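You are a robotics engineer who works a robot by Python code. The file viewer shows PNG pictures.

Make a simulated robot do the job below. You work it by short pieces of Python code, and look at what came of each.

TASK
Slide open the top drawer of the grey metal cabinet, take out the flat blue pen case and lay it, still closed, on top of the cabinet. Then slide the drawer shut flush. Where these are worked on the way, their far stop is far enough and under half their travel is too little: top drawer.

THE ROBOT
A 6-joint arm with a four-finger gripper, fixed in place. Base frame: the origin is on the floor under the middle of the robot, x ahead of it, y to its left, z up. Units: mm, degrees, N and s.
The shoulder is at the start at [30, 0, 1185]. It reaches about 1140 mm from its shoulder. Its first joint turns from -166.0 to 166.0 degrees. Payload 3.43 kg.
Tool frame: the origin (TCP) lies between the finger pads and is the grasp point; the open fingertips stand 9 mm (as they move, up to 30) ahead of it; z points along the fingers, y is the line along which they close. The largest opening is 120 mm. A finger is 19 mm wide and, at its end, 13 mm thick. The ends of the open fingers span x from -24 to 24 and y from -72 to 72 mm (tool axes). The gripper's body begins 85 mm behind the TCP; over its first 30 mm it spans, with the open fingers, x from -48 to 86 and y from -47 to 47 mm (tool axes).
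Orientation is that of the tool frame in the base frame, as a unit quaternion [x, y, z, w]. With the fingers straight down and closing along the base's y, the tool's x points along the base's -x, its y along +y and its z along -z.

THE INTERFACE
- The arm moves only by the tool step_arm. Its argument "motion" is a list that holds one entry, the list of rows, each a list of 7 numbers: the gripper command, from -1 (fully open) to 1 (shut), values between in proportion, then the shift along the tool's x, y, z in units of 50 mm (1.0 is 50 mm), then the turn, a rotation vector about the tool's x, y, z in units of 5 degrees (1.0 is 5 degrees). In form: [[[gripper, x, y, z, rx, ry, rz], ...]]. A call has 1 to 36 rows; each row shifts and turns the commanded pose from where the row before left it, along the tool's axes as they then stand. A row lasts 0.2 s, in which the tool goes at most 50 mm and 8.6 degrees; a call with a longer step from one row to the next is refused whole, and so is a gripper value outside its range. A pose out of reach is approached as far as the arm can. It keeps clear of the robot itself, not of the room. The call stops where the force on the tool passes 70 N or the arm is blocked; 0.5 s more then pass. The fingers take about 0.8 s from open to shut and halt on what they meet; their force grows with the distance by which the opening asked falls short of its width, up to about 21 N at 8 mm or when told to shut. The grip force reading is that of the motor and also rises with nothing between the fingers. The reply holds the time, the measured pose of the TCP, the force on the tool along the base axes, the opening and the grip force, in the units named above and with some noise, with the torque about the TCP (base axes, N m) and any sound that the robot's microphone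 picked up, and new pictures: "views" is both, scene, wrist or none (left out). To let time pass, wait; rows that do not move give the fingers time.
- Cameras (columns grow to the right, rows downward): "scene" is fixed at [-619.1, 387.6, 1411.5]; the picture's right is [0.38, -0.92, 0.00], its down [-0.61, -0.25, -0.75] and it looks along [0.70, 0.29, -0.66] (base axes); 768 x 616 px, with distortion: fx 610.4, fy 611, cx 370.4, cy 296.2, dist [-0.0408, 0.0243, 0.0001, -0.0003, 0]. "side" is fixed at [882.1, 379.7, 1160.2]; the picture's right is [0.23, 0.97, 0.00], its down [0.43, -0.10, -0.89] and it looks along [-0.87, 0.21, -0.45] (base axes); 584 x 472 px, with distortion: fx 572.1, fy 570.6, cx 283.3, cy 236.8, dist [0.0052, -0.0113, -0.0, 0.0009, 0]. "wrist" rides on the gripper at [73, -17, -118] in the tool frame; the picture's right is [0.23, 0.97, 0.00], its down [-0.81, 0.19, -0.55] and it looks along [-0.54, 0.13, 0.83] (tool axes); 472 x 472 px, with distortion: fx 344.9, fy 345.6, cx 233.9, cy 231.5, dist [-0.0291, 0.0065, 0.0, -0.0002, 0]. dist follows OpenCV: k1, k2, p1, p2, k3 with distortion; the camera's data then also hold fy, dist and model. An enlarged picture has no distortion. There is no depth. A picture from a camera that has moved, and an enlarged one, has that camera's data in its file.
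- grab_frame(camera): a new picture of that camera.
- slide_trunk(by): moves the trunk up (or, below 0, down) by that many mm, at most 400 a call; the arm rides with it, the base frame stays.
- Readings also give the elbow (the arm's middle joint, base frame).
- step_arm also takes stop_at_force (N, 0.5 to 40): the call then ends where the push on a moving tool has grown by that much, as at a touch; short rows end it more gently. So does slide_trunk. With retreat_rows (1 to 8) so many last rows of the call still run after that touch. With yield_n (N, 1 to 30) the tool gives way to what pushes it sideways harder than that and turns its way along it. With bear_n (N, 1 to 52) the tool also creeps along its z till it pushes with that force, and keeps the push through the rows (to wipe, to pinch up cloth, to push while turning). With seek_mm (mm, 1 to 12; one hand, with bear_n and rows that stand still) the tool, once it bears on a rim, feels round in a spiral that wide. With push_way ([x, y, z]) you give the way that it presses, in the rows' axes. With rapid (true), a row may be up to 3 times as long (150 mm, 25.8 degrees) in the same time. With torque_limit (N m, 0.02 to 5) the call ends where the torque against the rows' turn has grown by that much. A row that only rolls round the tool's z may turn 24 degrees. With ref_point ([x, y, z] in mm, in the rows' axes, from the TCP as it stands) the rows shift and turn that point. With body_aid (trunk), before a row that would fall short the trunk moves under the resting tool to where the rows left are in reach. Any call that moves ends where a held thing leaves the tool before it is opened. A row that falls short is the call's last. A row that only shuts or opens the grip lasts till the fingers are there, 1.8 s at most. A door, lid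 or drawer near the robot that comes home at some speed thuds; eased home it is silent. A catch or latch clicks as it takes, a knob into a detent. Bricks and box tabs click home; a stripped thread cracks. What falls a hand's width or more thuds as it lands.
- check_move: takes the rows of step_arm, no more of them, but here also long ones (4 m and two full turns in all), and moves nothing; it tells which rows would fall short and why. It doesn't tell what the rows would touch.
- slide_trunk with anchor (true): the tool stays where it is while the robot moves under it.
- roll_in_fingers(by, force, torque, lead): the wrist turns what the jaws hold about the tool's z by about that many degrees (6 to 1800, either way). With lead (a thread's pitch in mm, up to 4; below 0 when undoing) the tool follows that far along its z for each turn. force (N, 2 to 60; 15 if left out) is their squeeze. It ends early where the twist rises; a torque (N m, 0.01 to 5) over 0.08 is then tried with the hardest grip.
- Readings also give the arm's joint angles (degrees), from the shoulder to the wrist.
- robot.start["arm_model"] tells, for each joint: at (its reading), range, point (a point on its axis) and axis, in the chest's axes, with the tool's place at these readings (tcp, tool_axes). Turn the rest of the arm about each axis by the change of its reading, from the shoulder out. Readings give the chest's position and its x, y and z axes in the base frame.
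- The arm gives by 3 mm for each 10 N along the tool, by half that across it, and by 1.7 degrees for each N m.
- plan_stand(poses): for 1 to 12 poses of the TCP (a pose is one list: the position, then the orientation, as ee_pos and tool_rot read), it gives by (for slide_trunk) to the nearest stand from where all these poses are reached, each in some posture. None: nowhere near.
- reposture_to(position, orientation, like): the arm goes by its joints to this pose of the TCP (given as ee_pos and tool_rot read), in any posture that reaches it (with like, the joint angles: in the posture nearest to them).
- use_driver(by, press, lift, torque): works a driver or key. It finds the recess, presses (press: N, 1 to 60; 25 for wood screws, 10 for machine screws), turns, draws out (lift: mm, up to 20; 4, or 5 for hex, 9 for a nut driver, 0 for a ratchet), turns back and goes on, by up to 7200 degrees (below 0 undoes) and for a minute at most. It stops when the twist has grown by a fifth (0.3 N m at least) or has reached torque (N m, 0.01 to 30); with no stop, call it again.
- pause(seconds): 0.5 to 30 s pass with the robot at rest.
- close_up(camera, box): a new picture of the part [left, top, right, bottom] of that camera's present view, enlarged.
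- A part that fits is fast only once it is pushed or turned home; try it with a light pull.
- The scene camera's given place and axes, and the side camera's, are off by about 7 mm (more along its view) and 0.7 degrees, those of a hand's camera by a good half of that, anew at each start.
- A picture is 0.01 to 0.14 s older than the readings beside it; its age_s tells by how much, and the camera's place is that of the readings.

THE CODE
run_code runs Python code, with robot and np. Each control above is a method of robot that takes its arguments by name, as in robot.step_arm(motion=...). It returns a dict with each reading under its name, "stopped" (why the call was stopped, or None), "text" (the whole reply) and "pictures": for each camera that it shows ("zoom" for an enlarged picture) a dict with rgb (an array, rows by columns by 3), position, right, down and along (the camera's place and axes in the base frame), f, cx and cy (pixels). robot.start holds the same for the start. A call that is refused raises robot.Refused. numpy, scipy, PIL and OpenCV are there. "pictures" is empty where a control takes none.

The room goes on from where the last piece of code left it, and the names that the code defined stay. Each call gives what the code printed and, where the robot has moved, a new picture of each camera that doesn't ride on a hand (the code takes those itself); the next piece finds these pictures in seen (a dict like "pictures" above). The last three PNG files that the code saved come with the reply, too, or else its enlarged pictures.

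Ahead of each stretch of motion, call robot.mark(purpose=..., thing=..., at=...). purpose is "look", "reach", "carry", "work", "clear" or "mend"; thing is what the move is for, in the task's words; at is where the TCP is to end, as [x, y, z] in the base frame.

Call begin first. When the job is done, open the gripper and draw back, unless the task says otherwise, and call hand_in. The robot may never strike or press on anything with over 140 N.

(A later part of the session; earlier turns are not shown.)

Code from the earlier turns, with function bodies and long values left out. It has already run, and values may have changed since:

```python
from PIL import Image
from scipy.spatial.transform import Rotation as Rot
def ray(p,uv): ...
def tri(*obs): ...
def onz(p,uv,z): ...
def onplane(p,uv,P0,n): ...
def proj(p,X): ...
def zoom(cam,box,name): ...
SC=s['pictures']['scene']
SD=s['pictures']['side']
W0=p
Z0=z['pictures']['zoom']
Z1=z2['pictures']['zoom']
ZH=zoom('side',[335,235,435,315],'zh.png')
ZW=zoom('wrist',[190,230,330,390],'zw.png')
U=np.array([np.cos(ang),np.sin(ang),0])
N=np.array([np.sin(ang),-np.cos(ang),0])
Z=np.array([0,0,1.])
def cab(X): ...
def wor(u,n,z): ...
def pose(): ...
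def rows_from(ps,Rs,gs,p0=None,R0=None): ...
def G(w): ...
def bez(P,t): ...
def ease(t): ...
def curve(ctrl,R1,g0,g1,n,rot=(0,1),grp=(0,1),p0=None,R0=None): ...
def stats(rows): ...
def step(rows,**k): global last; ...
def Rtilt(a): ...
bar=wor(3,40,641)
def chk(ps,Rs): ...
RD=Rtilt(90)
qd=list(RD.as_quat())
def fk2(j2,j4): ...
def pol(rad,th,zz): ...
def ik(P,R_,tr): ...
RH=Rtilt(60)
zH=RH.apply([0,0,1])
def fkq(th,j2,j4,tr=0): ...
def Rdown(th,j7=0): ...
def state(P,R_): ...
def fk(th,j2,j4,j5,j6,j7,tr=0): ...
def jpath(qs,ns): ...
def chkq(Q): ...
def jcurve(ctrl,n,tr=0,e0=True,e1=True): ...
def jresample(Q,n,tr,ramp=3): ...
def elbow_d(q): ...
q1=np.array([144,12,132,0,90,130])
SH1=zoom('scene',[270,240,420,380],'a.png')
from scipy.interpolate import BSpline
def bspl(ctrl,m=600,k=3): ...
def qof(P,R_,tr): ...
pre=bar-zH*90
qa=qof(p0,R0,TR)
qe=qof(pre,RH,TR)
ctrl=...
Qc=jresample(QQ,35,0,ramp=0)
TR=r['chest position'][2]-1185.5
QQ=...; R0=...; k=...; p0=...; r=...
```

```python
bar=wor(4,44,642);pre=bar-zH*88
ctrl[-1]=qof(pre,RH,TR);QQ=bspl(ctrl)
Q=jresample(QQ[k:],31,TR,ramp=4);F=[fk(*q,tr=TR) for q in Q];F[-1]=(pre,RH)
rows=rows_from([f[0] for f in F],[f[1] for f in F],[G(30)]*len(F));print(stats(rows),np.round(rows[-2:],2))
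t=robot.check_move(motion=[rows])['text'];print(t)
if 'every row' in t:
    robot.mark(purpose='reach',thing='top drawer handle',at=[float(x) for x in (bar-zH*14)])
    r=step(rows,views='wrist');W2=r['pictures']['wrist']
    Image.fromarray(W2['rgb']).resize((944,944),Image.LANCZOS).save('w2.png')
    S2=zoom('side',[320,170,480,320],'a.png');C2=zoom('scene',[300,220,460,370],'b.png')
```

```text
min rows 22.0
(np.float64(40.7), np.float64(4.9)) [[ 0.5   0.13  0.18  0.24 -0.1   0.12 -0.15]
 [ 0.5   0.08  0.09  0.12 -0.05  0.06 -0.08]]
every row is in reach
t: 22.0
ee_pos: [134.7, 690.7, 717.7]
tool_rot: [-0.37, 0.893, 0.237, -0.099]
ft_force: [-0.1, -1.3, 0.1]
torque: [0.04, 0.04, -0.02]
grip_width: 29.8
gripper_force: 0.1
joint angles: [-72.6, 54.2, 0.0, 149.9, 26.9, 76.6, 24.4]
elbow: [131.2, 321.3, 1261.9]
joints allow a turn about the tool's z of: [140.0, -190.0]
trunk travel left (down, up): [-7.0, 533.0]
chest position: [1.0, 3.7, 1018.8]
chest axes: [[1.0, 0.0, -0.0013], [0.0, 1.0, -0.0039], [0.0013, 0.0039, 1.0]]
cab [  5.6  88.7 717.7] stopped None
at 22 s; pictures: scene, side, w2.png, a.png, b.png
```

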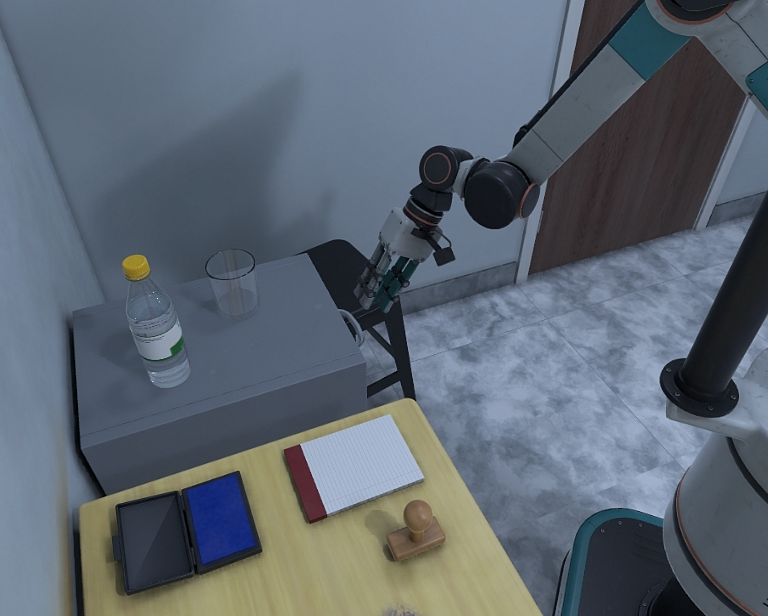

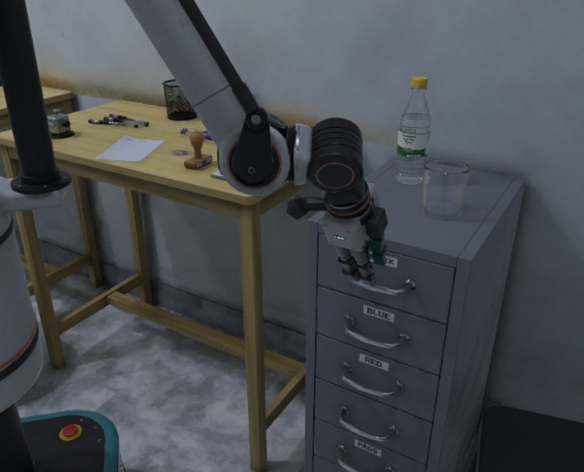

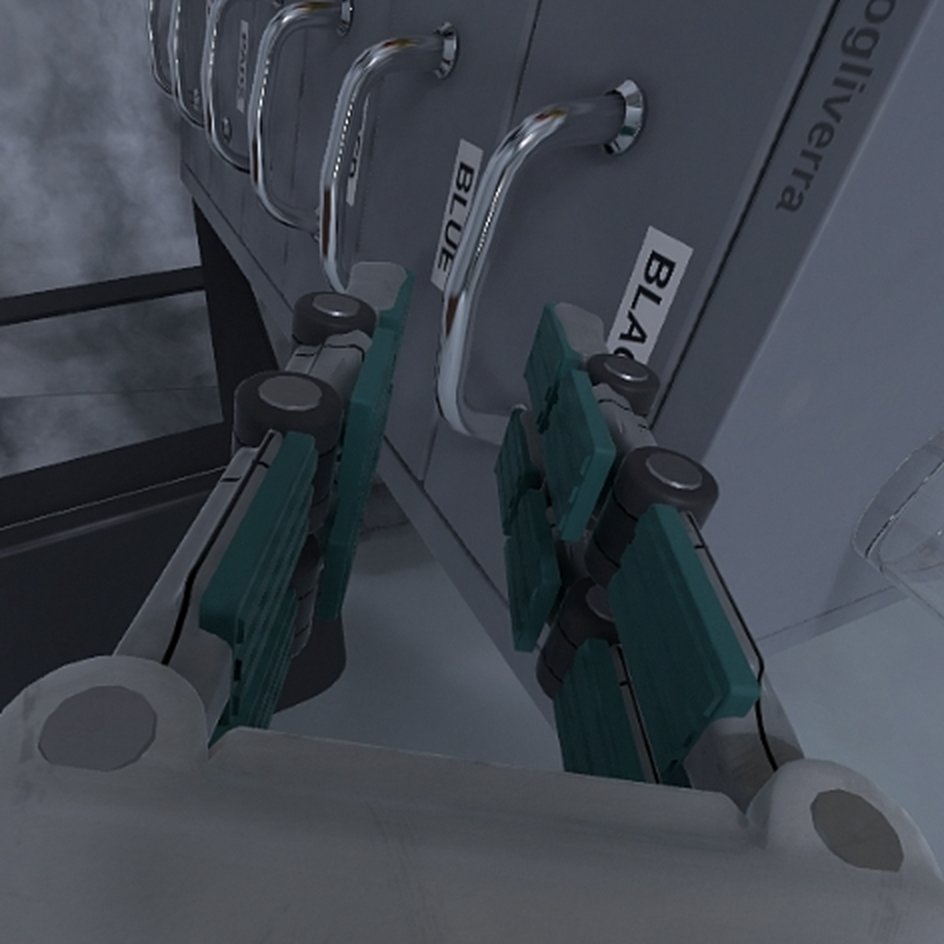

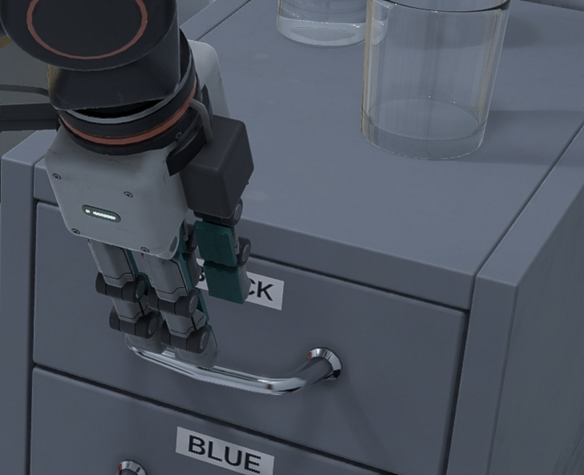

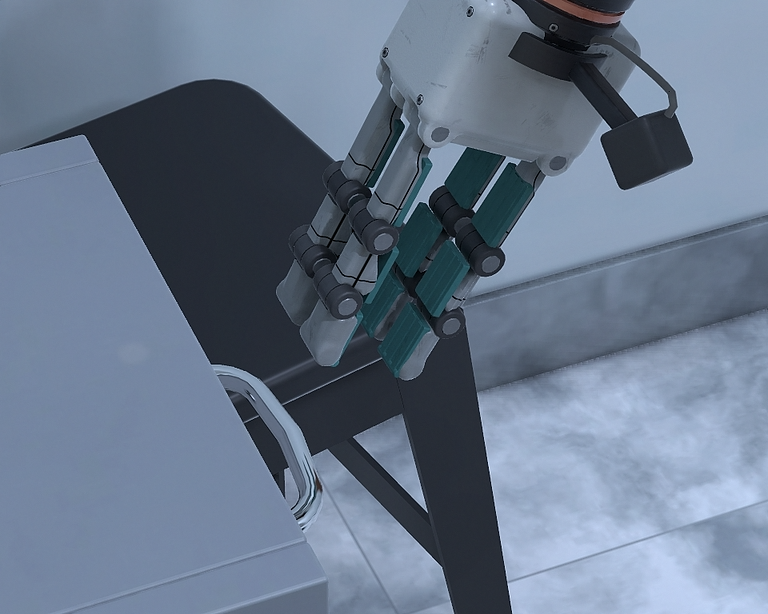

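```python
from scipy.optimize import least_squares
h=lambda u,v:((u+.5)/2-.5,(v+.5)/2-.5)
p0,R0=pose()
tool=lambda X:R0.inv().apply(np.array(X)-p0).round(1)
OBS={'footL':[('w',W2,h(626,117)),('d',ZH,(101,201))],
 'foot2L':[('w',W2,h(447,51)),('d',Z0,(168,323))],
 'labTL':[('w',W2,h(693,248)),('d',ZH,(177,94))],
 'labBL':[('w',W2,h(650,226)),('d',ZH,(174,146))],
 'lab2TL':[('w',W2,h(483,151)),('d',Z0,(195,294))],
 'lab2BL':[('w',W2,h(462,140)),('d',Z0,(194,311))],
 'FL':[('w',ZW,(102,95)),('d',Z0,(89,132)),('s',SH1,(477,532))],
 'FR':[('w',ZW,(402,458)),('d',Z0,(398,209)),('s',SH1,(217,57))],
 'FLin':[('w',ZW,(130,128)),('d',Z0,(108,137)),('s',SH1,(454,491))],
 'FRin':[('w',ZW,(391,442)),('d',Z0,(374,203)),('s',SH1,(232,84))],
 'spot':[('w',ZW,(324,283)),('d',Z0,(243,156)),('s',SH1,(268,290)),('w',W2,h(790,405))],
 'BR':[('d',Z0,(501,56)),('s',Z1,(48,188))],
 'pad':[('d',SD,(250,185)),('s',Z1,(688,394)),('w',W0,(148,181))],
}
def adj(p,e):
    M=np.c_[p['right'],p['down'],p['along']];M2=M@Rot.from_rotvec(e[3:],degrees=True).as_matrix()
    q=dict(p);q['position']=p['position']+M@e[:3];q['right'],q['down'],q['along']=M2.T;return q
def BA(OBS):
    names=list(OBS);X0=np.array([tri(*[(p,uv) for c,p,uv in OBS[n]])[0] for n in names])
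    sig={'w':[2.5,2.5,3,.3,.3,.3],'d':[4,4,8,.5,.5,.5],'s':[4,4,8,.5,.5,.5]}
    def res(x):
        E=dict(zip('wds',x[:18].reshape(3,6)));X=x[18:].reshape(-1,3);o=[E[c]/sig[c] for c in 'wds']
        for n,P in zip(names,X):
            for c,p,uv in OBS[n]:
                f0={'w':345,'d':572,'s':610}[c]
                o.append((proj(adj(p,E[c]),P)-uv)/(p['f']/f0)/0.6)
        return np.concatenate(o)
    sol=least_squares(res,np.r_[np.zeros(18),X0.ravel()],loss='soft_l1')
    print('cost',sol.cost)
    return dict(zip('wds',sol.x[:18].reshape(3,6))),dict(zip(names,sol.x[18:].reshape(-1,3)))
E,X=BA(OBS)
print({c:e.round(2) for c,e in E.items()})
for n in X: print(n,cab(X[n]))
zf=X['footL'][2]
for nm,p_,c,uvs in [('w',W2,'w',[h(520,140),h(490,195),h(468,260),h(455,320),h(450,385)]),('d',ZH,'d',[(88,255),(140,286),(215,312),(290,329),(350,336)]),('s',SH1,'s',[(385,318),(410,345),(432,378),(450,412),(462,445)])]:
    print(nm,[cab(onz(adj(p_,E[c]),uv,zf)) for uv in uvs])
print('bar tool',tool(onz(adj(W2,E['w']),h(468,260),zf)))
print('box',tool(tri((adj(S2,E['d']),(218,160)),(adj(S2,E['d']),(218,161)))[0]) if 0 else tool(onplane(adj(S2,E['d']),(218,160),p0-125*zH,zH)))
print('tips',[tool(onplane(adj(C2,E['s']),uv,p0-U*24,U)) for uv in [(335,366),(316,360),(398,378),(415,378),(326,300),(360,235),(505,262)]])
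```

```text
cost 6.761635867759803
{'w': array([ 1.35,  0.44,  0.54, -0.31,  0.07, -0.05]), 'd': array([-0.14,  0.17, -1.24, -0.29, -0.04,  0.14]), 's': array([ 0.44,  1.26, -7.48, -0.11, -0.2 ,  0.08])}
footL [-5.160e+01  5.000e-01  6.361e+02]
foot2L [-50.9   3.1 523.9]
labTL [-27.9   3.4 681.6]
labBL [-27.7   3.5 663.7]
lab2TL [-23.3   4.4 569. ]
lab2BL [-22.7   2.7 549. ]
FL [-144.9    5.3  714.5]
FR [153.1   5.5 715.8]
FLin [-123.7    5.2  714.4]
FRin [133.3   5.  716.3]
spot [  3.7 -21.7 715.6]
BR [ 155.1 -416.9  713.3]
pad [-279.2  -12.4  749.7]
w [array([-40.2,  36.7, 636.1]), array([-24.3,  42.3, 636.1]), array([ -4.5,  44.6, 636.1]), array([ 15.4,  44.1, 636.1]), array([ 39.6,  40. , 636.1])]
d [array([-41. ,  32.7, 636.1]), array([-19.9,  40.9, 636.1]), array([  5.1,  42.8, 636.1]), array([ 27.6,  40.1, 636.1]), array([ 44.1,  34.6, 636.1])]
s [array([ 52.2,  42.3, 636.1]), array([ 32.3,  46.1, 636.1]), array([ 10. ,  47.5, 636.1]), array([-11.7,  47. , 636.1]), array([-31.3,  44.5, 636.1])]
bar tool [10.  -2.1 92.8]
box [ -43.5   -8.8 -125. ]
tips [array([24. , 14.6, 31.8]), array([24. , 25.3, 30.4]), array([ 23.9, -19.5,  32.2]), array([ 23.9, -28. ,  30.7]), array([24. , 37. ,  0.3]), array([ 24.1,  38.7, -33.5]), array([ 24. , -37.3, -35.5])]
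at 22 s; pictures: none, as the robot has not moved
```

```python
bar=wor(4,43.5,636.5);gp=bar-zH*14
ps,Rs,gs=curve([gp-zH*45,gp],RH,G(30),G(26),6,grp=(0,0.2))
robot.mark(purpose='reach',thing='top drawer handle',at=[float(x) for x in gp])
r=step(rows_from(ps,Rs,[G(26)]*6),views='wrist');W3=r['pictures']['wrist']
Image.fromarray(W3['rgb']).resize((944,944),Image.LANCZOS).save('w3.png')
C3=zoom('scene',[300,260,420,370],'b.png')
```

```text
t: 23.6
ee_pos: [104.3, 716.1, 646.8]
tool_rot: [-0.37, 0.892, 0.241, -0.1]
ft_force: [-0.5, -0.2, 0.6]
torque: [0.01, 0.02, -0.01]
grip_width: 25.5
gripper_force: 0.0
joint angles: [-75.6, 63.8, 0.0, 153.3, 26.7, 75.0, 27.0]
elbow: [126.3, 361.2, 1205.4]
joints allow a turn about the tool's z of: [140.0, -200.0]
trunk travel left (down, up): [-7.0, 533.0]
chest position: [0.8, 3.9, 1018.8]
chest axes: [[1.0, 0.0, -0.0011], [0.0, 1.0, -0.0041], [0.0011, 0.0041, 1.0]]
cab [  2.1  49.3 646.8] stopped None
at 24 s; pictures: scene, side, w3.png, b.png
```

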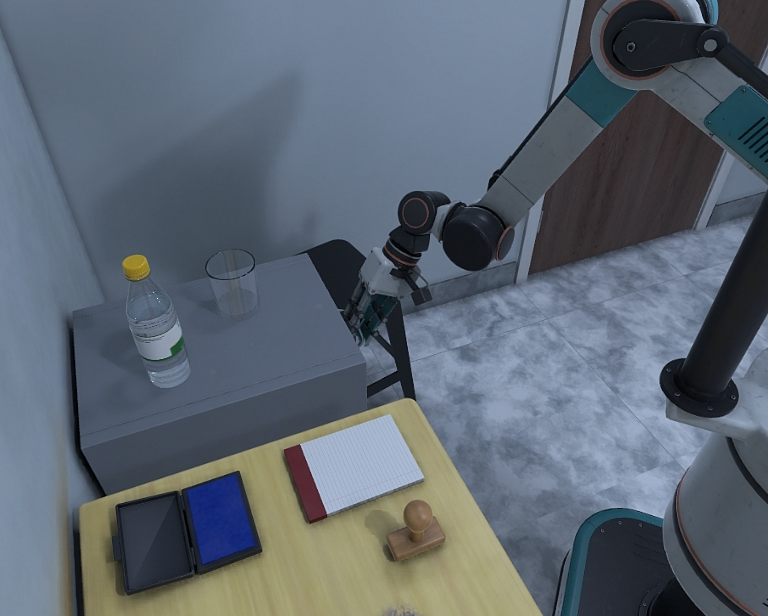

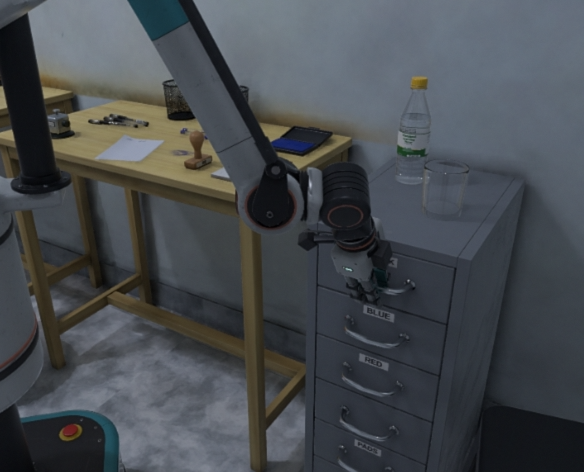

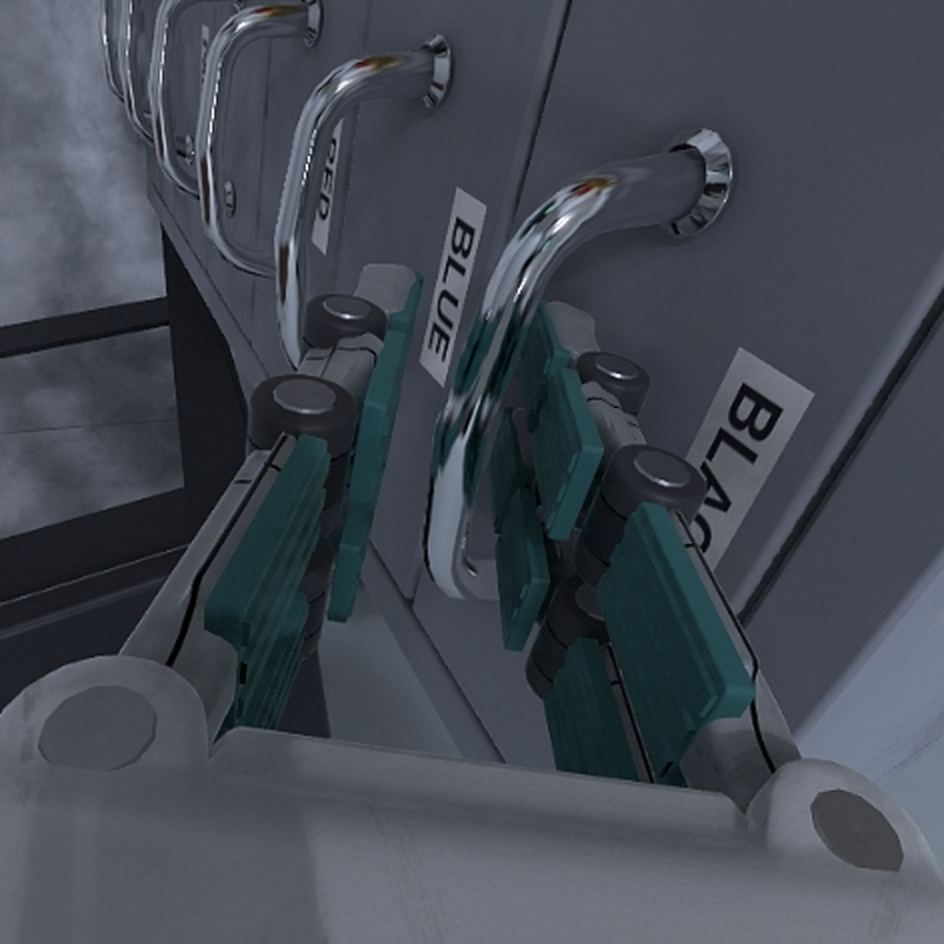

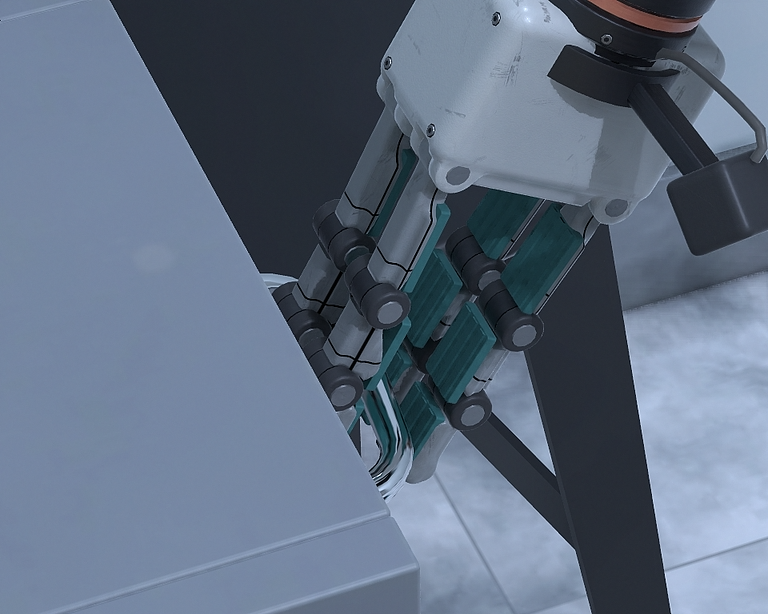

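```python
p0,R0=pose()
OBS['footL'].append(('w',W3,h(698,181)));OBS['foot2L'].append(('w',W3,h(437,72)))
OBS['labTL'].append(('w',W3,h(815,392)));OBS['labBL'].append(('w',W3,h(739,347)))
OBS['lab2TL'].append(('w',W3,h(487,204)));OBS['lab2BL'].append(('w',W3,h(456,186)))
E,X=BA(OBS)
for n in X: print(n,cab(X[n]))
b=onz(adj(W3,E['w']),h(463,430),X['footL'][2]);print(cab(b),tool(b))
if abs(tool(b)[1])<2.5 and 6<tool(b)[2]<20:
    robot.mark(purpose='work',thing='top drawer',at=[float(x) for x in (p0+N*260)])
    r=step([[1,0,0,0,0,0,0]])
    p0,R0=pose()
    print(chk([p0+N*d for d in range(30,361,30)],[R0]*12))
```

```text
cost 11.929843179879576
footL [-49.8   1.1 638.4]
foot2L [-49.2   1.5 525.4]
labTL [-26.8   4.9 684. ]
labBL [-26.3   4.6 666.1]
lab2TL [-22.2   2.5 569.7]
lab2BL [-21.5   1.3 550. ]
FL [-143.7    3.9  715. ]
FR [153.7   4.5 716.8]
FLin [-122.6    3.8  715. ]
FRin [133.9   4.  717.2]
spot [  5.5 -22.3 715.8]
BR [ 156.2 -416.7  715.1]
pad [-277.4  -13.8  750. ]
[  6.7  43.3 638.4] [-4.6  1.  10.2]
t: 24.4
ee_pos: [105.1, 715.5, 648.7]
tool_rot: [-0.374, 0.89, 0.243, -0.096]
ft_force: [-1.2, 1.3, 4.6]
mean force: [-0.66, 0.9, 2.41]
torque: [0.19, -0.05, 0.2]
grip_width: 12.8
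gripper_force: 20.6
joint angles: [-75.7, 63.6, 0.0, 153.4, 26.5, 74.6, 26.5]
elbow: [121.4, 361.1, 1204.6]
joints allow a turn about the tool's z of: [140.0, -200.0]
trunk travel left (down, up): [-7.0, 533.0]
chest position: [0.6, 3.5, 1018.9]
chest axes: [[1.0, 0.0001, -0.0009], [-0.0001, 1.0, -0.0037], [0.0009, 0.0037, 1.0]]
cab [  2.2  50.3 648.7] stopped None
every row is in reach
at 24 s; pictures: scene, side
```

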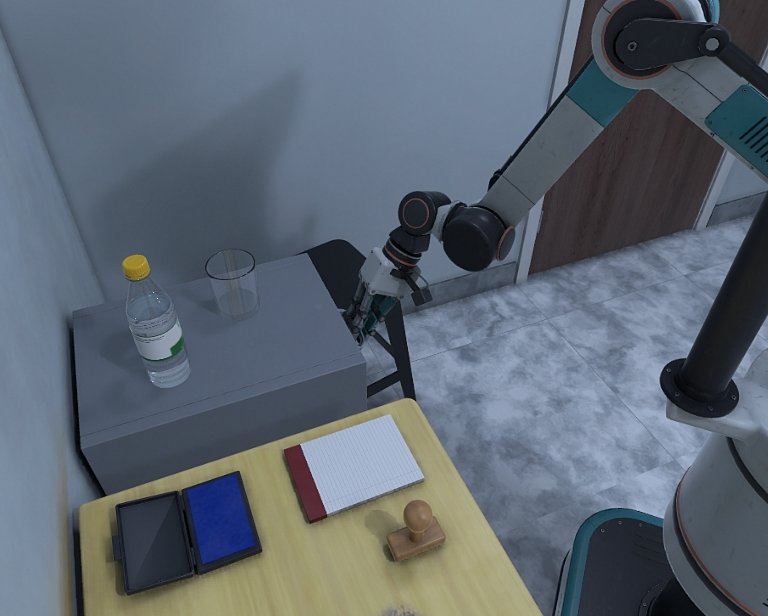

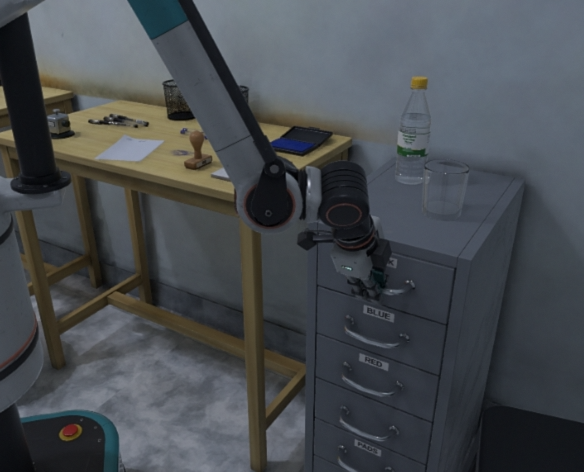

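```python
PG,RG=pose()
def line_rows(vec,n,g,ramp=3):
    p0,R0=pose()
    v=np.array([min(1,(i+1)/(ramp+1),(n-i)/(ramp+1)) for i in range(n)]);Ee=np.cumsum(v)/v.sum()
    return rows_from([p0+np.array(vec)*e for e in Ee],[R0]*n,[g]*n)
r=step(line_rows(N*180,16,1,ramp=4),yield_n=8,views='wrist');W4=r['pictures']['wrist']
Image.fromarray(W4['rgb']).resize((944,944),Image.LANCZOS).save('w4.png')
C4=zoom('scene',[290,230,470,380],'b.png');S4=zoom('side',[260,200,480,400],'a.png')
```

```text
t: 28.1
ee_pos: [231.8, 587.4, 648.6]
tool_rot: [-0.375, 0.89, 0.243, -0.095]
ft_force: [0.0, 4.7, 3.7]
torque: [0.3, -0.13, 0.17]
grip_width: 12.8
gripper_force: 21.3
joint angles: [-60.1, 59.9, 0.0, 162.8, 29.3, 81.9, 12.2]
elbow: [209.1, 312.9, 1230.8]
joints allow a turn about the tool's z of: [160.0, -180.0]
trunk travel left (down, up): [-7.0, 533.0]
chest position: [1.5, 3.3, 1018.8]
chest axes: [[1.0, 0.0, -0.0018], [0.0, 1.0, -0.0036], [0.0018, 0.0036, 1.0]]
cab [  1.2 230.4 648.6] stopped None
at 28 s; pictures: scene, side, w4.png, b.png, a.png
```

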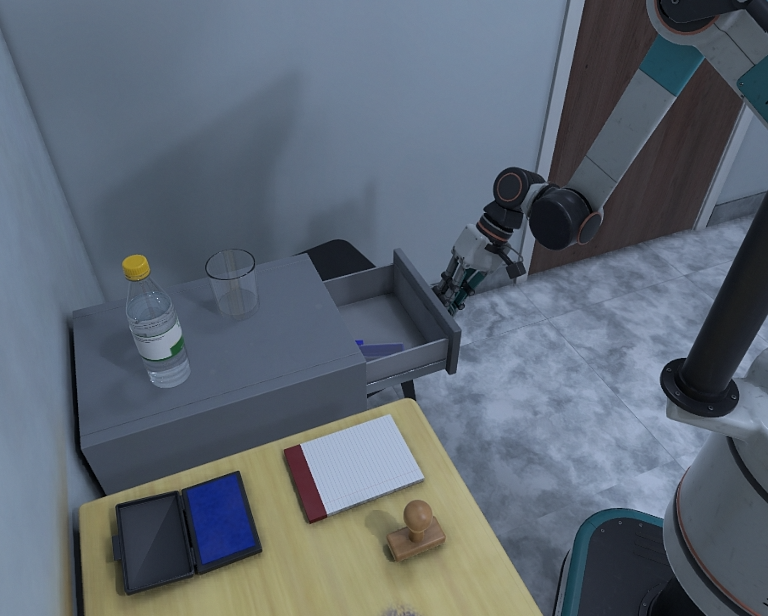

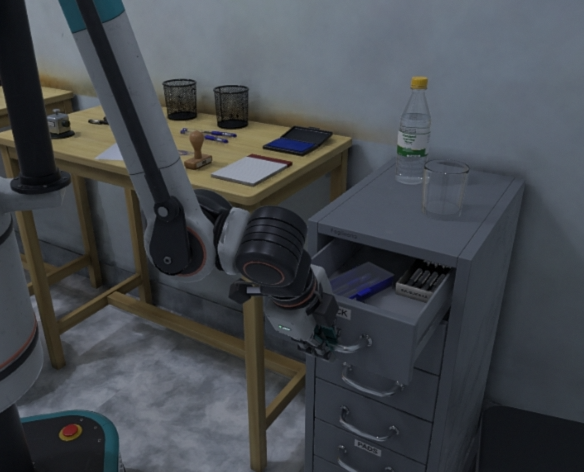

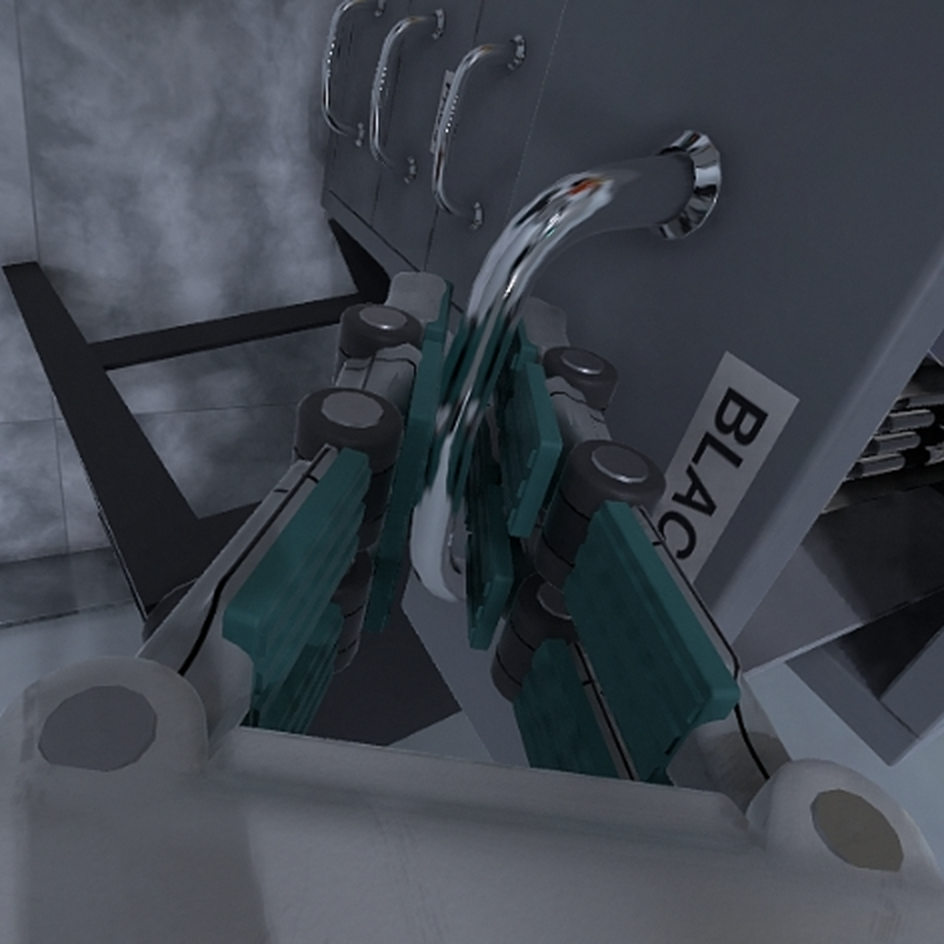

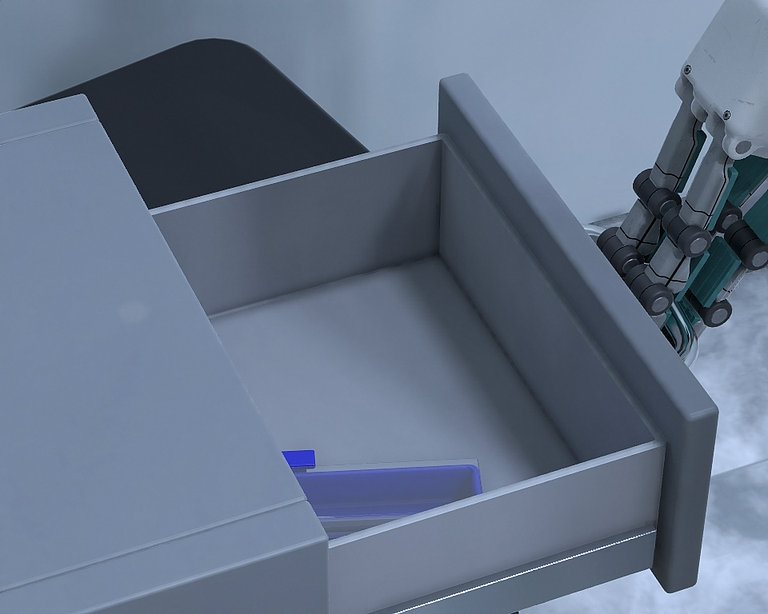

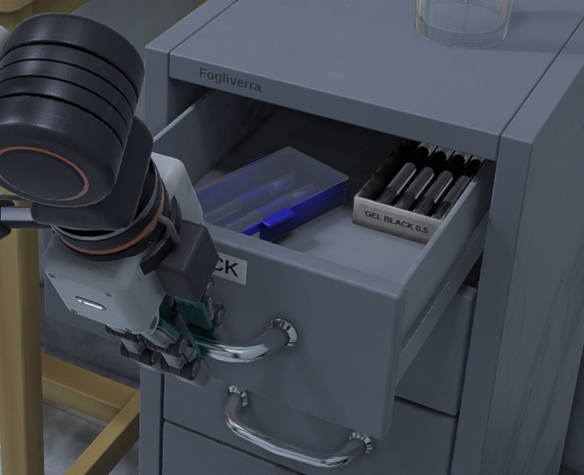

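```python
c4=adj(C4,E['s']);s4=adj(S4,E['d'])
ft=tri((c4,(466,73)),(s4,(401,289)));print('front top right',cab(ft[0]),ft[1])
print('wall top', cab(onplane(c4,(441,137),wor(0,165,0),N)),'floor',cab(onplane(c4,(439,255),wor(0,165,0),N)),'left wall',cab(onplane(c4,(662,443),wor(0,165,0),N)))
print('wall top', cab(onplane(c4,(441,137),wor(122,165,0),U)),'floor',cab(onplane(c4,(439,255),wor(122,165,0),U)))
t=tri((c4,(314,451)),(s4,(269,226)));print('latch',cab(t[0]),t[1])
for zz in (615,622,630):
    print(zz,[cab(onz(s4,uv,zz)) for uv in [(289,146),(348,178),(197,190),(240,231)]],cab(onz(c4,(478,459),zz)))
print('box',[cab(onz(s4,uv,598)) for uv in [(353,222),(425,244),(346,201)]])
```

```text
front top right [128.3 184.8 696.5] [1.9, 1.9]
wall top [108.7 165.  676.1] floor [107.6 165.  602.5] left wall [-116.2  165.   677.6]
wall top [122.  171.2 664.6] floor [122.  171.7 588.8]
latch [-11.2  50.1 620.5] [0.7, 0.7]
615 [array([-50.9, -78. , 615. ]), array([  9.6, -54.7, 615. ]), array([-83.4,  23.3, 615. ]), array([-29.7,  58.7, 615. ])] [-39.9 118.2 615. ]
622 [array([-46.2, -66.2, 622. ]), array([ 13.5, -43.2, 622. ]), array([-78.3,  33.8, 622. ]), array([-25.3,  68.7, 622. ])] [-46.1 115.1 622. ]
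630 [array([-40.9, -52.8, 630. ]), array([ 18. , -30.1, 630. ]), array([-72.5,  45.7, 630. ]), array([-20.2,  80.1, 630. ])] [-53.2 111.6 630. ]
box [array([ 28.2, -22.2, 598. ]), array([ 85.4, -21.4, 598. ]), array([ 12.1, -48.2, 598. ])]
at 28 s; pictures: none, as the robot has not moved
```

```python
p0,R0=pose()
robot.mark(purpose='work',thing='top drawer',at=[float(x) for x in (p0+N*120)])
r=step(line_rows(N*120,24,1,ramp=1),stop_at_force=9,views='wrist');W5=r['pictures']['wrist']
C5=zoom('scene',[320,215,530,395],'b.png');S5=zoom('side',[250,230,470,410],'a.png')
```

```text
t: 33.5
ee_pos: [317.6, 503.7, 648.2]
tool_rot: [-0.374, 0.89, 0.242, -0.095]
ft_force: [-1.7, 1.8, 2.5]
torque: [0.24, -0.05, 0.27]
grip_width: 12.8
gripper_force: 20.6
joint angles: [-48.1, 59.2, 0.0, 165.3, 30.2, 87.9, 1.9]
elbow: [269.2, 265.0, 1232.2]
joints allow a turn about the tool's z of: [170.0, -170.0]
trunk travel left (down, up): [-7.0, 533.0]
chest position: [2.4, 3.4, 1018.5]
chest axes: [[1.0, 0.0, -0.0021], [0.0, 1.0, -0.003], [0.0021, 0.003, 1.0]]
cab [  2.7 350.3 648.2] stopped None
at 34 s; pictures: scene, side, b.png, a.png
```

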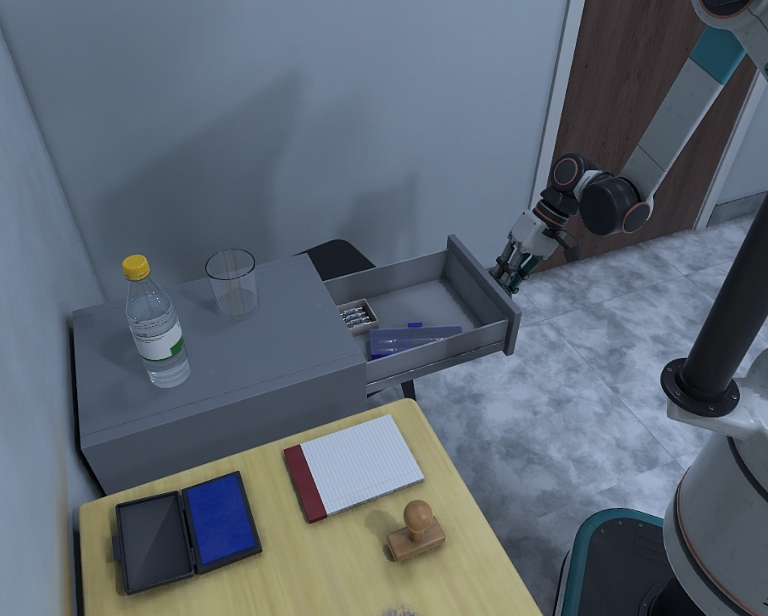

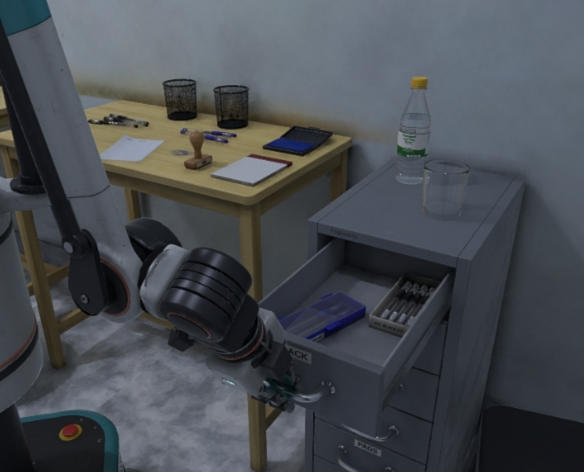

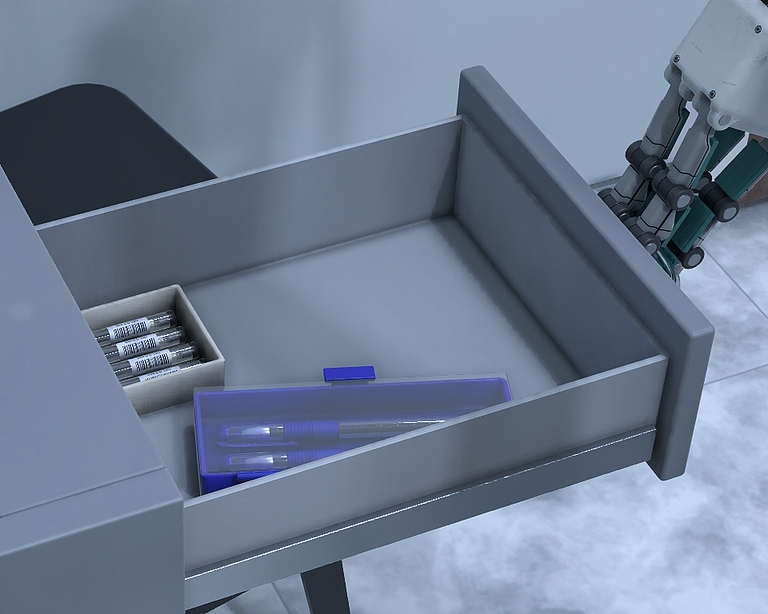

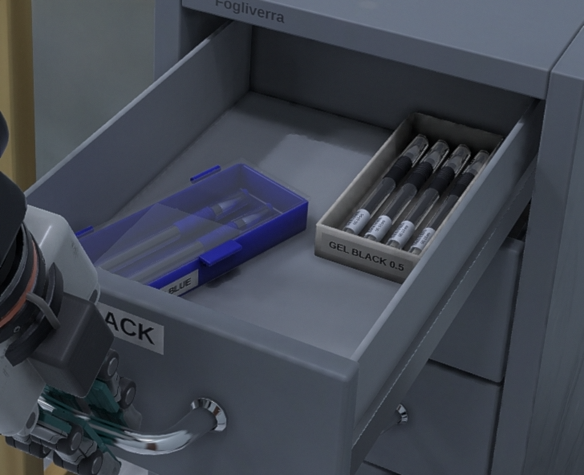

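```python
C6=zoom('scene',[355,295,475,385],'b.png');S6=zoom('side',[275,275,385,355],'a.png')
S7=zoom('side',[305,305,360,350],'c.png')
```

```text
at 34 s; pictures: b.png, a.png, c.png
```

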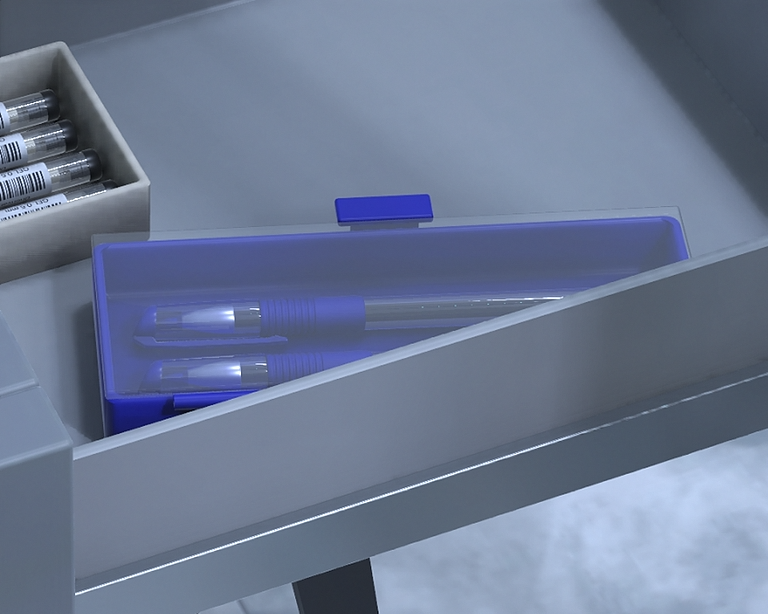

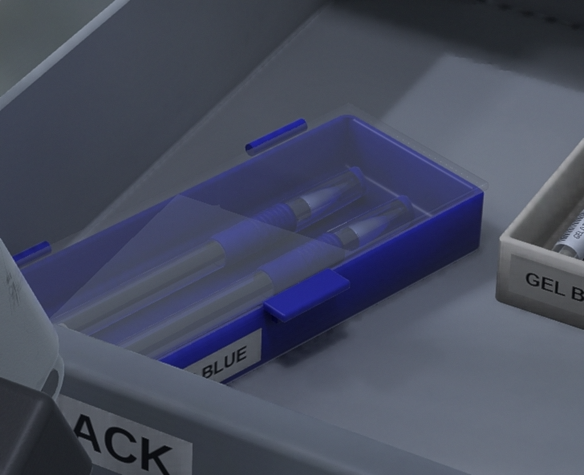

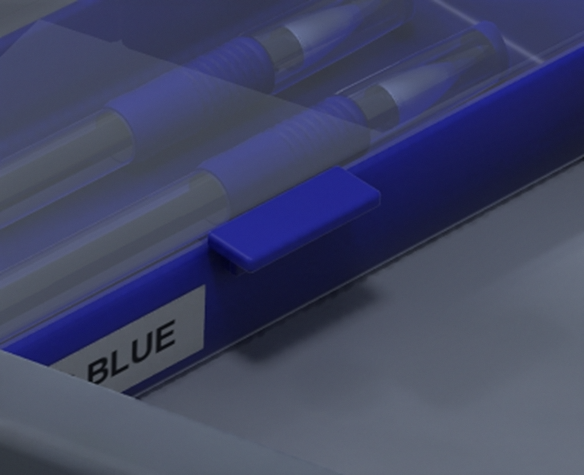

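```python
OBS.update({
 'cFarR':[('s',C6,(91,235)),('d',S6,(490,185))],
 'cFarL':[('s',C6,(104,396)),('d',S6,(346,105))],
 'tabFar':[('s',C6,(335,198)),('d',S7,(381,192))],
 'tabNear':[('s',C6,(430,194)),('d',S7,(250,262))],
 'hingeFar':[('s',C6,(174,402)),('d',S6,(304,123))],
 'boxFL':[('s',C6,(149,183)),('d',S6,(499,238))],
 'frontTR':[('s',C5,(482,65)),('d',S5,(351,374))],
})
E,X=BA(OBS);print({c:e.round(2) for c,e in E.items()})
for n in X: print(n,cab(X[n]))
c5,c6=adj(C5,E['s']),adj(C6,E['s']);s5,s6=adj(S5,E['d']),adj(S6,E['d'])
zt=(X['cFarR'][2]+X['cFarL'][2])/2
nr=onz(c6,(679,207),zt);print('nearR',cab(nr), cab(onz(c6,(91,235),zt)))
print('hinge near',cab(onz(s6,(48,246),zt-2)),cab(onz(s6,(248,151),zt-2)))
print('case bottom',cab(onplane(s6,(479,247),X['cFarR'],N)),cab(onplane(s6,(484,192),X['cFarR'],N)),'box bottom',cab(onplane(s6,(496,300),X['boxFL'],N)))
for zz in (670,674,678):
  print('left wall',[cab(onz(c5,uv,zz)) for uv in [(184,501),(664,355)]],[cab(onz(s5,uv,zz)) for uv in [(30,192),(230,22)]])
```

```text
cost 13.18576374764412
{'w': array([ 0.63,  1.75,  3.08, -0.24,  0.56,  0.19]), 'd': array([-1.05,  0.02,  0.53, -0.2 ,  0.13,  0.24]), 's': array([ 0.55,  1.53, -2.09, -0.06, -0.37,  0.19])}
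footL [-49.9   0.7 638.9]
foot2L [-49.3   1.2 526. ]
labTL [-26.9   4.5 684.4]
labBL [-26.4   4.1 666.4]
lab2TL [-22.3   2.1 570.2]
lab2BL [-21.5   0.8 550.4]
FL [-143.7    2.8  715.7]
FR [153.9   3.3 716.5]
FLin [-122.6    2.7  715.6]
FRin [134.2   2.8 717. ]
spot [  5.5 -23.3 715.9]
BR [ 157.2 -417.6  714.5]
pad [-277.2  -14.8  751.1]
cFarR [ 11.9  70.9 620.6]
cFarL [-48.8  50.4 620. ]
tabFar [ -2.4 142.4 621.7]
tabNear [-11.3 168.8 621.7]
hingeFar [-56.7  67.3 619.2]
boxFL [ 26.   95.4 619.9]
frontTR [129.2 303.6 695.4]
nearR [-43.3 234.3 620.3] [ 12.1  71.  620.3]
hinge near [-92.9 169.5 618.3] [-65.   89.9 618.3]
case bottom [  9.7  70.9 596. ] [ 10.   70.9 617.3] box bottom [ 26.4  95.4 596.5]
left wall [array([-106.2,   18.5,  670. ]), array([-106.9,  286.9,  670. ])] [array([-104.8,  220.3,  670. ]), array([-102.9,  -38. ,  670. ])]
left wall [array([-109.7,   17.1,  674. ]), array([-110.3,  284.1,  674. ])] [array([-101.4,  225.4,  674. ]), array([-99.5, -30.9, 674. ])]
left wall [array([-113.1,   15.8,  678. ]), array([-113.7,  281.3,  678. ])] [array([-98. , 230.4, 678. ]), array([-96.1, -23.7, 678. ])]
at 34 s; pictures: none, as the robot has not moved
```

```python
G1=zoom('scene',[190,240,275,330],'b.png');G2=zoom('side',[405,150,490,230],'a.png')
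print([(th,robot.plan_stand(poses=[list(pol(852,th,750))+qd])['by']) for th in (83,84,85,85.5,86,86.5,87,88)])
print([(th,robot.plan_stand(poses=[list(pol(660,th,630))+qd])['by']) for th in (83,84,85,85.5,86,86.5,87,88)])
print([(th,robot.plan_stand(poses=[list(pol(660,th,790))+qd])['by']) for th in (78,80,81,82,83,84,85,86)])
print([(th,robot.plan_stand(poses=[list(pol(720,th,790))+qd])['by']) for th in (78,80,81,82,83,84,85,86)])
print(ik(wor(98,-42,749),RD,TR),ik(wor(98,-42,800),RD,TR),ik(wor(-34,102,629),RD,TR),ik(wor(-34,102,730),RD,TR))
```

```text
[(83, 0.0), (84, 0.0), (85, 0.0), (85.5, 0.0), (86, None), (86.5, None), (87, None), (88, None)]
[(83, 0.0), (84, 0.0), (85, 0.0), (85.5, 0.0), (86, None), (86.5, None), (87, None), (88, None)]
[(78, 0.0), (80, 0.0), (81, 0.0), (82, 0.0), (83, 0.0), (84, 0.0), (85, 0.0), (86, None)]
[(78, 0.0), (80, 0.0), (81, 0.0), (82, 0.0), (83, 0.0), (84, 0.0), (85, 0.0), (86, None)]
[-84.8  73.2   0.  112.7   0.   90.   39.8] [-84.8  69.3   0.  108.8   0.   90.   39.8] [-82.5  63.2   0.  150.7   0.   90.   37.5] [-82.5  51.6   0.  142.6   0.   90.   37.5]
at 34 s; pictures: scene, side, b.png, a.png
```

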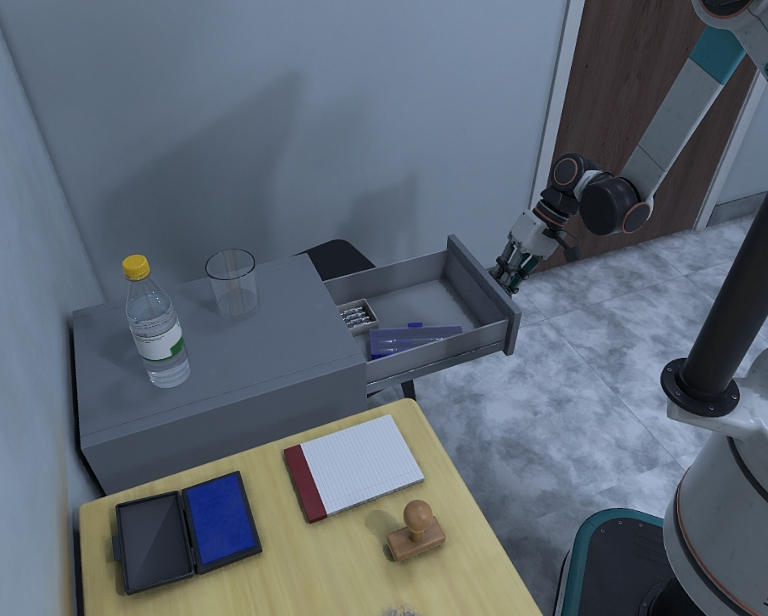

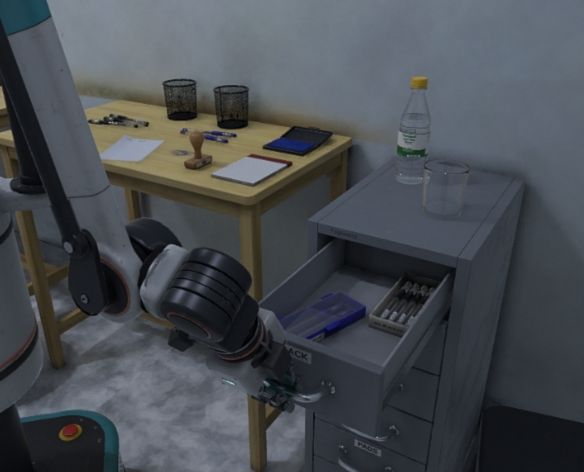

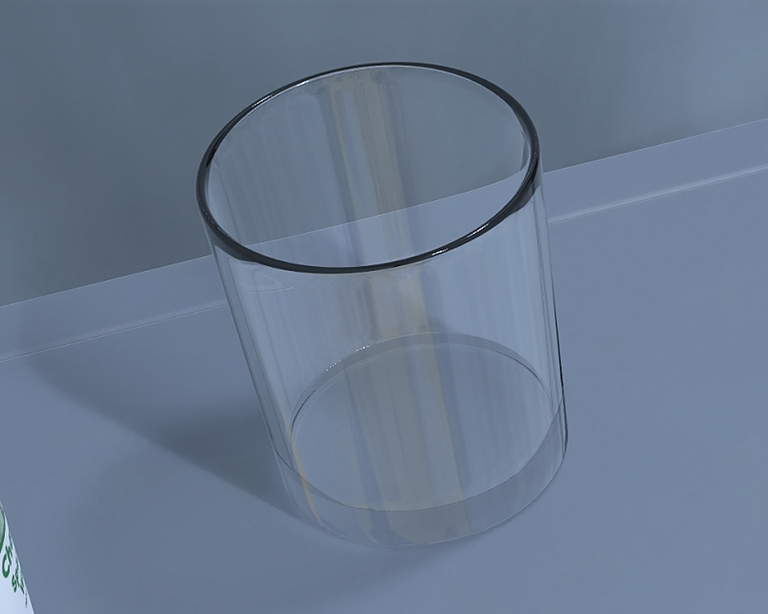

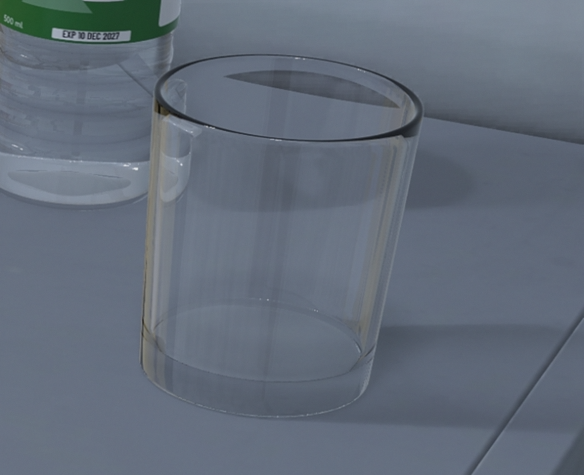

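```python
g1,g2=adj(G1,E['s']),adj(G2,E['d'])
def circ(P):
    P=np.array(P);A=np.c_[2*P[:,0],2*P[:,1],np.ones(len(P))];x=np.linalg.lstsq(A,(P[:,:2]**2).sum(1),rcond=None)[0];return x[:2].round(1),np.sqrt(x[2]+x[0]**2+x[1]**2).round(1)
for zz in (805,810):
    print(zz,circ([cab(onz(g1,uv,zz)) for uv in [(196,190),(260,98),(390,62),(500,88),(540,155),(480,236),(330,274),(235,254)]]),circ([cab(onz(g2,uv,zz)) for uv in [(154,92),(200,60),(280,54),(380,73),(424,108),(380,139),(290,139),(200,122)]]))
Lc=(nr-X['cFarR']);Lc[2]=0;Lc/=np.linalg.norm(Lc);Wc=np.cross(Z,Lc)
CC=(X['cFarR']+X['cFarL'])/2+Lc*86.2
def Rvert(x): return Rot.from_matrix(np.c_[x,np.cross(-Z,x),-Z])
RC=Rvert(Lc);print(cab(CC),Wc@U,Wc@N)
gpt=CC-Lc*42-Wc*2;hov=gpt.copy();hov[2]=712
PH,RHo=pose()
p0,R0=pose()
ps,Rs,gs=curve([p0-zH*110,wor(0,330,830),hov+Z*110+N*20,hov],RC,G(26),G(77),18,rot=(0.13,0.95),grp=(0.25,0.85))
rows=[[G(26),0,0,0,0,0,0]]+rows_from(ps,Rs,gs);print(stats(rows))
for q,R_ in zip(ps,Rs): print(cab(q),cab(q+R_.apply([0,28,30])),ik(q,R_,TR))
t=robot.check_move(motion=[rows])['text'];print(t)
```

```text
805 (array([  60.3, -150.6]), np.float64(40.6)) (array([  54. , -161.1]), np.float64(39.9))
810 (array([  53.7, -151.2]), np.float64(40.2)) (array([  57.6, -147.1]), np.float64(39.4))
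[-46.  142.3 620.3] 0.9474170367710405 0.320001497552716
(np.float64(29.7), np.float64(6.8))
[  2.7 355.1 657.2] [  2.5 315.8 645.4] [-47.7  58.5   0.  164.2  30.1  88.3   1.6]
[  2.6 360.7 670.7] [  2.5 321.4 658.8] [-47.1  56.6   0.  163.2  30.1  88.6   1.1]
[  2.4 365.  688.5] [  2.2 325.7 676.6] [-46.7  54.2   0.  161.6  30.1  88.8   0.7]
[  1.7 365.3 710. ] [  0.  326.3 697.5] [-47.   51.1   0.  159.1  29.2  89.3  -1.5]
[4.000e-01 3.585e+02 7.332e+02] [ -4.4 320.2 719.3] [-48.4  47.7   0.  155.8  27.2  89.9  -5.2]
[ -1.8 343.3 754.7] [ -9.9 306.2 739.2] [-50.8  44.6   0.  152.5  25.   90.1  -8.6]
[ -4.8 321.4 772. ] [-16.2 285.9 754.8] [-54.   42.2   0.  149.5  22.6  90.1 -11.5]
[ -8.4 295.1 784.1] [-22.9 261.7 765.2] [-57.6  40.7   0.  147.   20.   89.9 -14.2]
[-12.3 266.6 791.4] [-29.7 235.7 770.7] [-61.5  40.1   0.  144.9  17.3  89.7 -16.7]
[-16.4 237.3 794.1] [-36.3 209.3 771.6] [-65.4  40.2   0.  143.3  14.6  89.6 -19.1]
[-20.4 208.4 792.5] [-42.5 183.6 768.4] [-69.1  41.    0.  142.2  11.8  89.5 -21.5]
[-24.2 181.2 786.9] [-48.  159.7 761.3] [-72.6  42.3   0.  141.4   9.2  89.5 -23.9]
[-27.7 156.6 777.6] [-52.7 138.5 750.6] [-75.7  44.1   0.  141.1   6.6  89.6 -26.4]
[-30.5 136.  765.1] [-56.4 121.  736.9] [-78.3  46.3   0.  141.3   4.3  89.8 -28.8]
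[-32.6 120.3 750.4] [-58.9 108.2 721.3] [-80.3  48.5   0.  141.8   2.2  89.9 -31.3]
[-33.8 110.  735.3] [-60.3 100.4 705.5] [-81.8  50.6   0.  142.6   0.4  90.  -33.6]
[-34.3 104.3 721.9] [-60.9  95.4 691.9] [-82.4  52.3   0.  143.5  -0.   90.  -34. ]
[-34.5 101.9 712. ] [-61.   92.9 682. ] [-82.5  53.6   0.  144.2  -0.   90.  -33.8]
every row is in reach
at 34 s; pictures: scene, side
```

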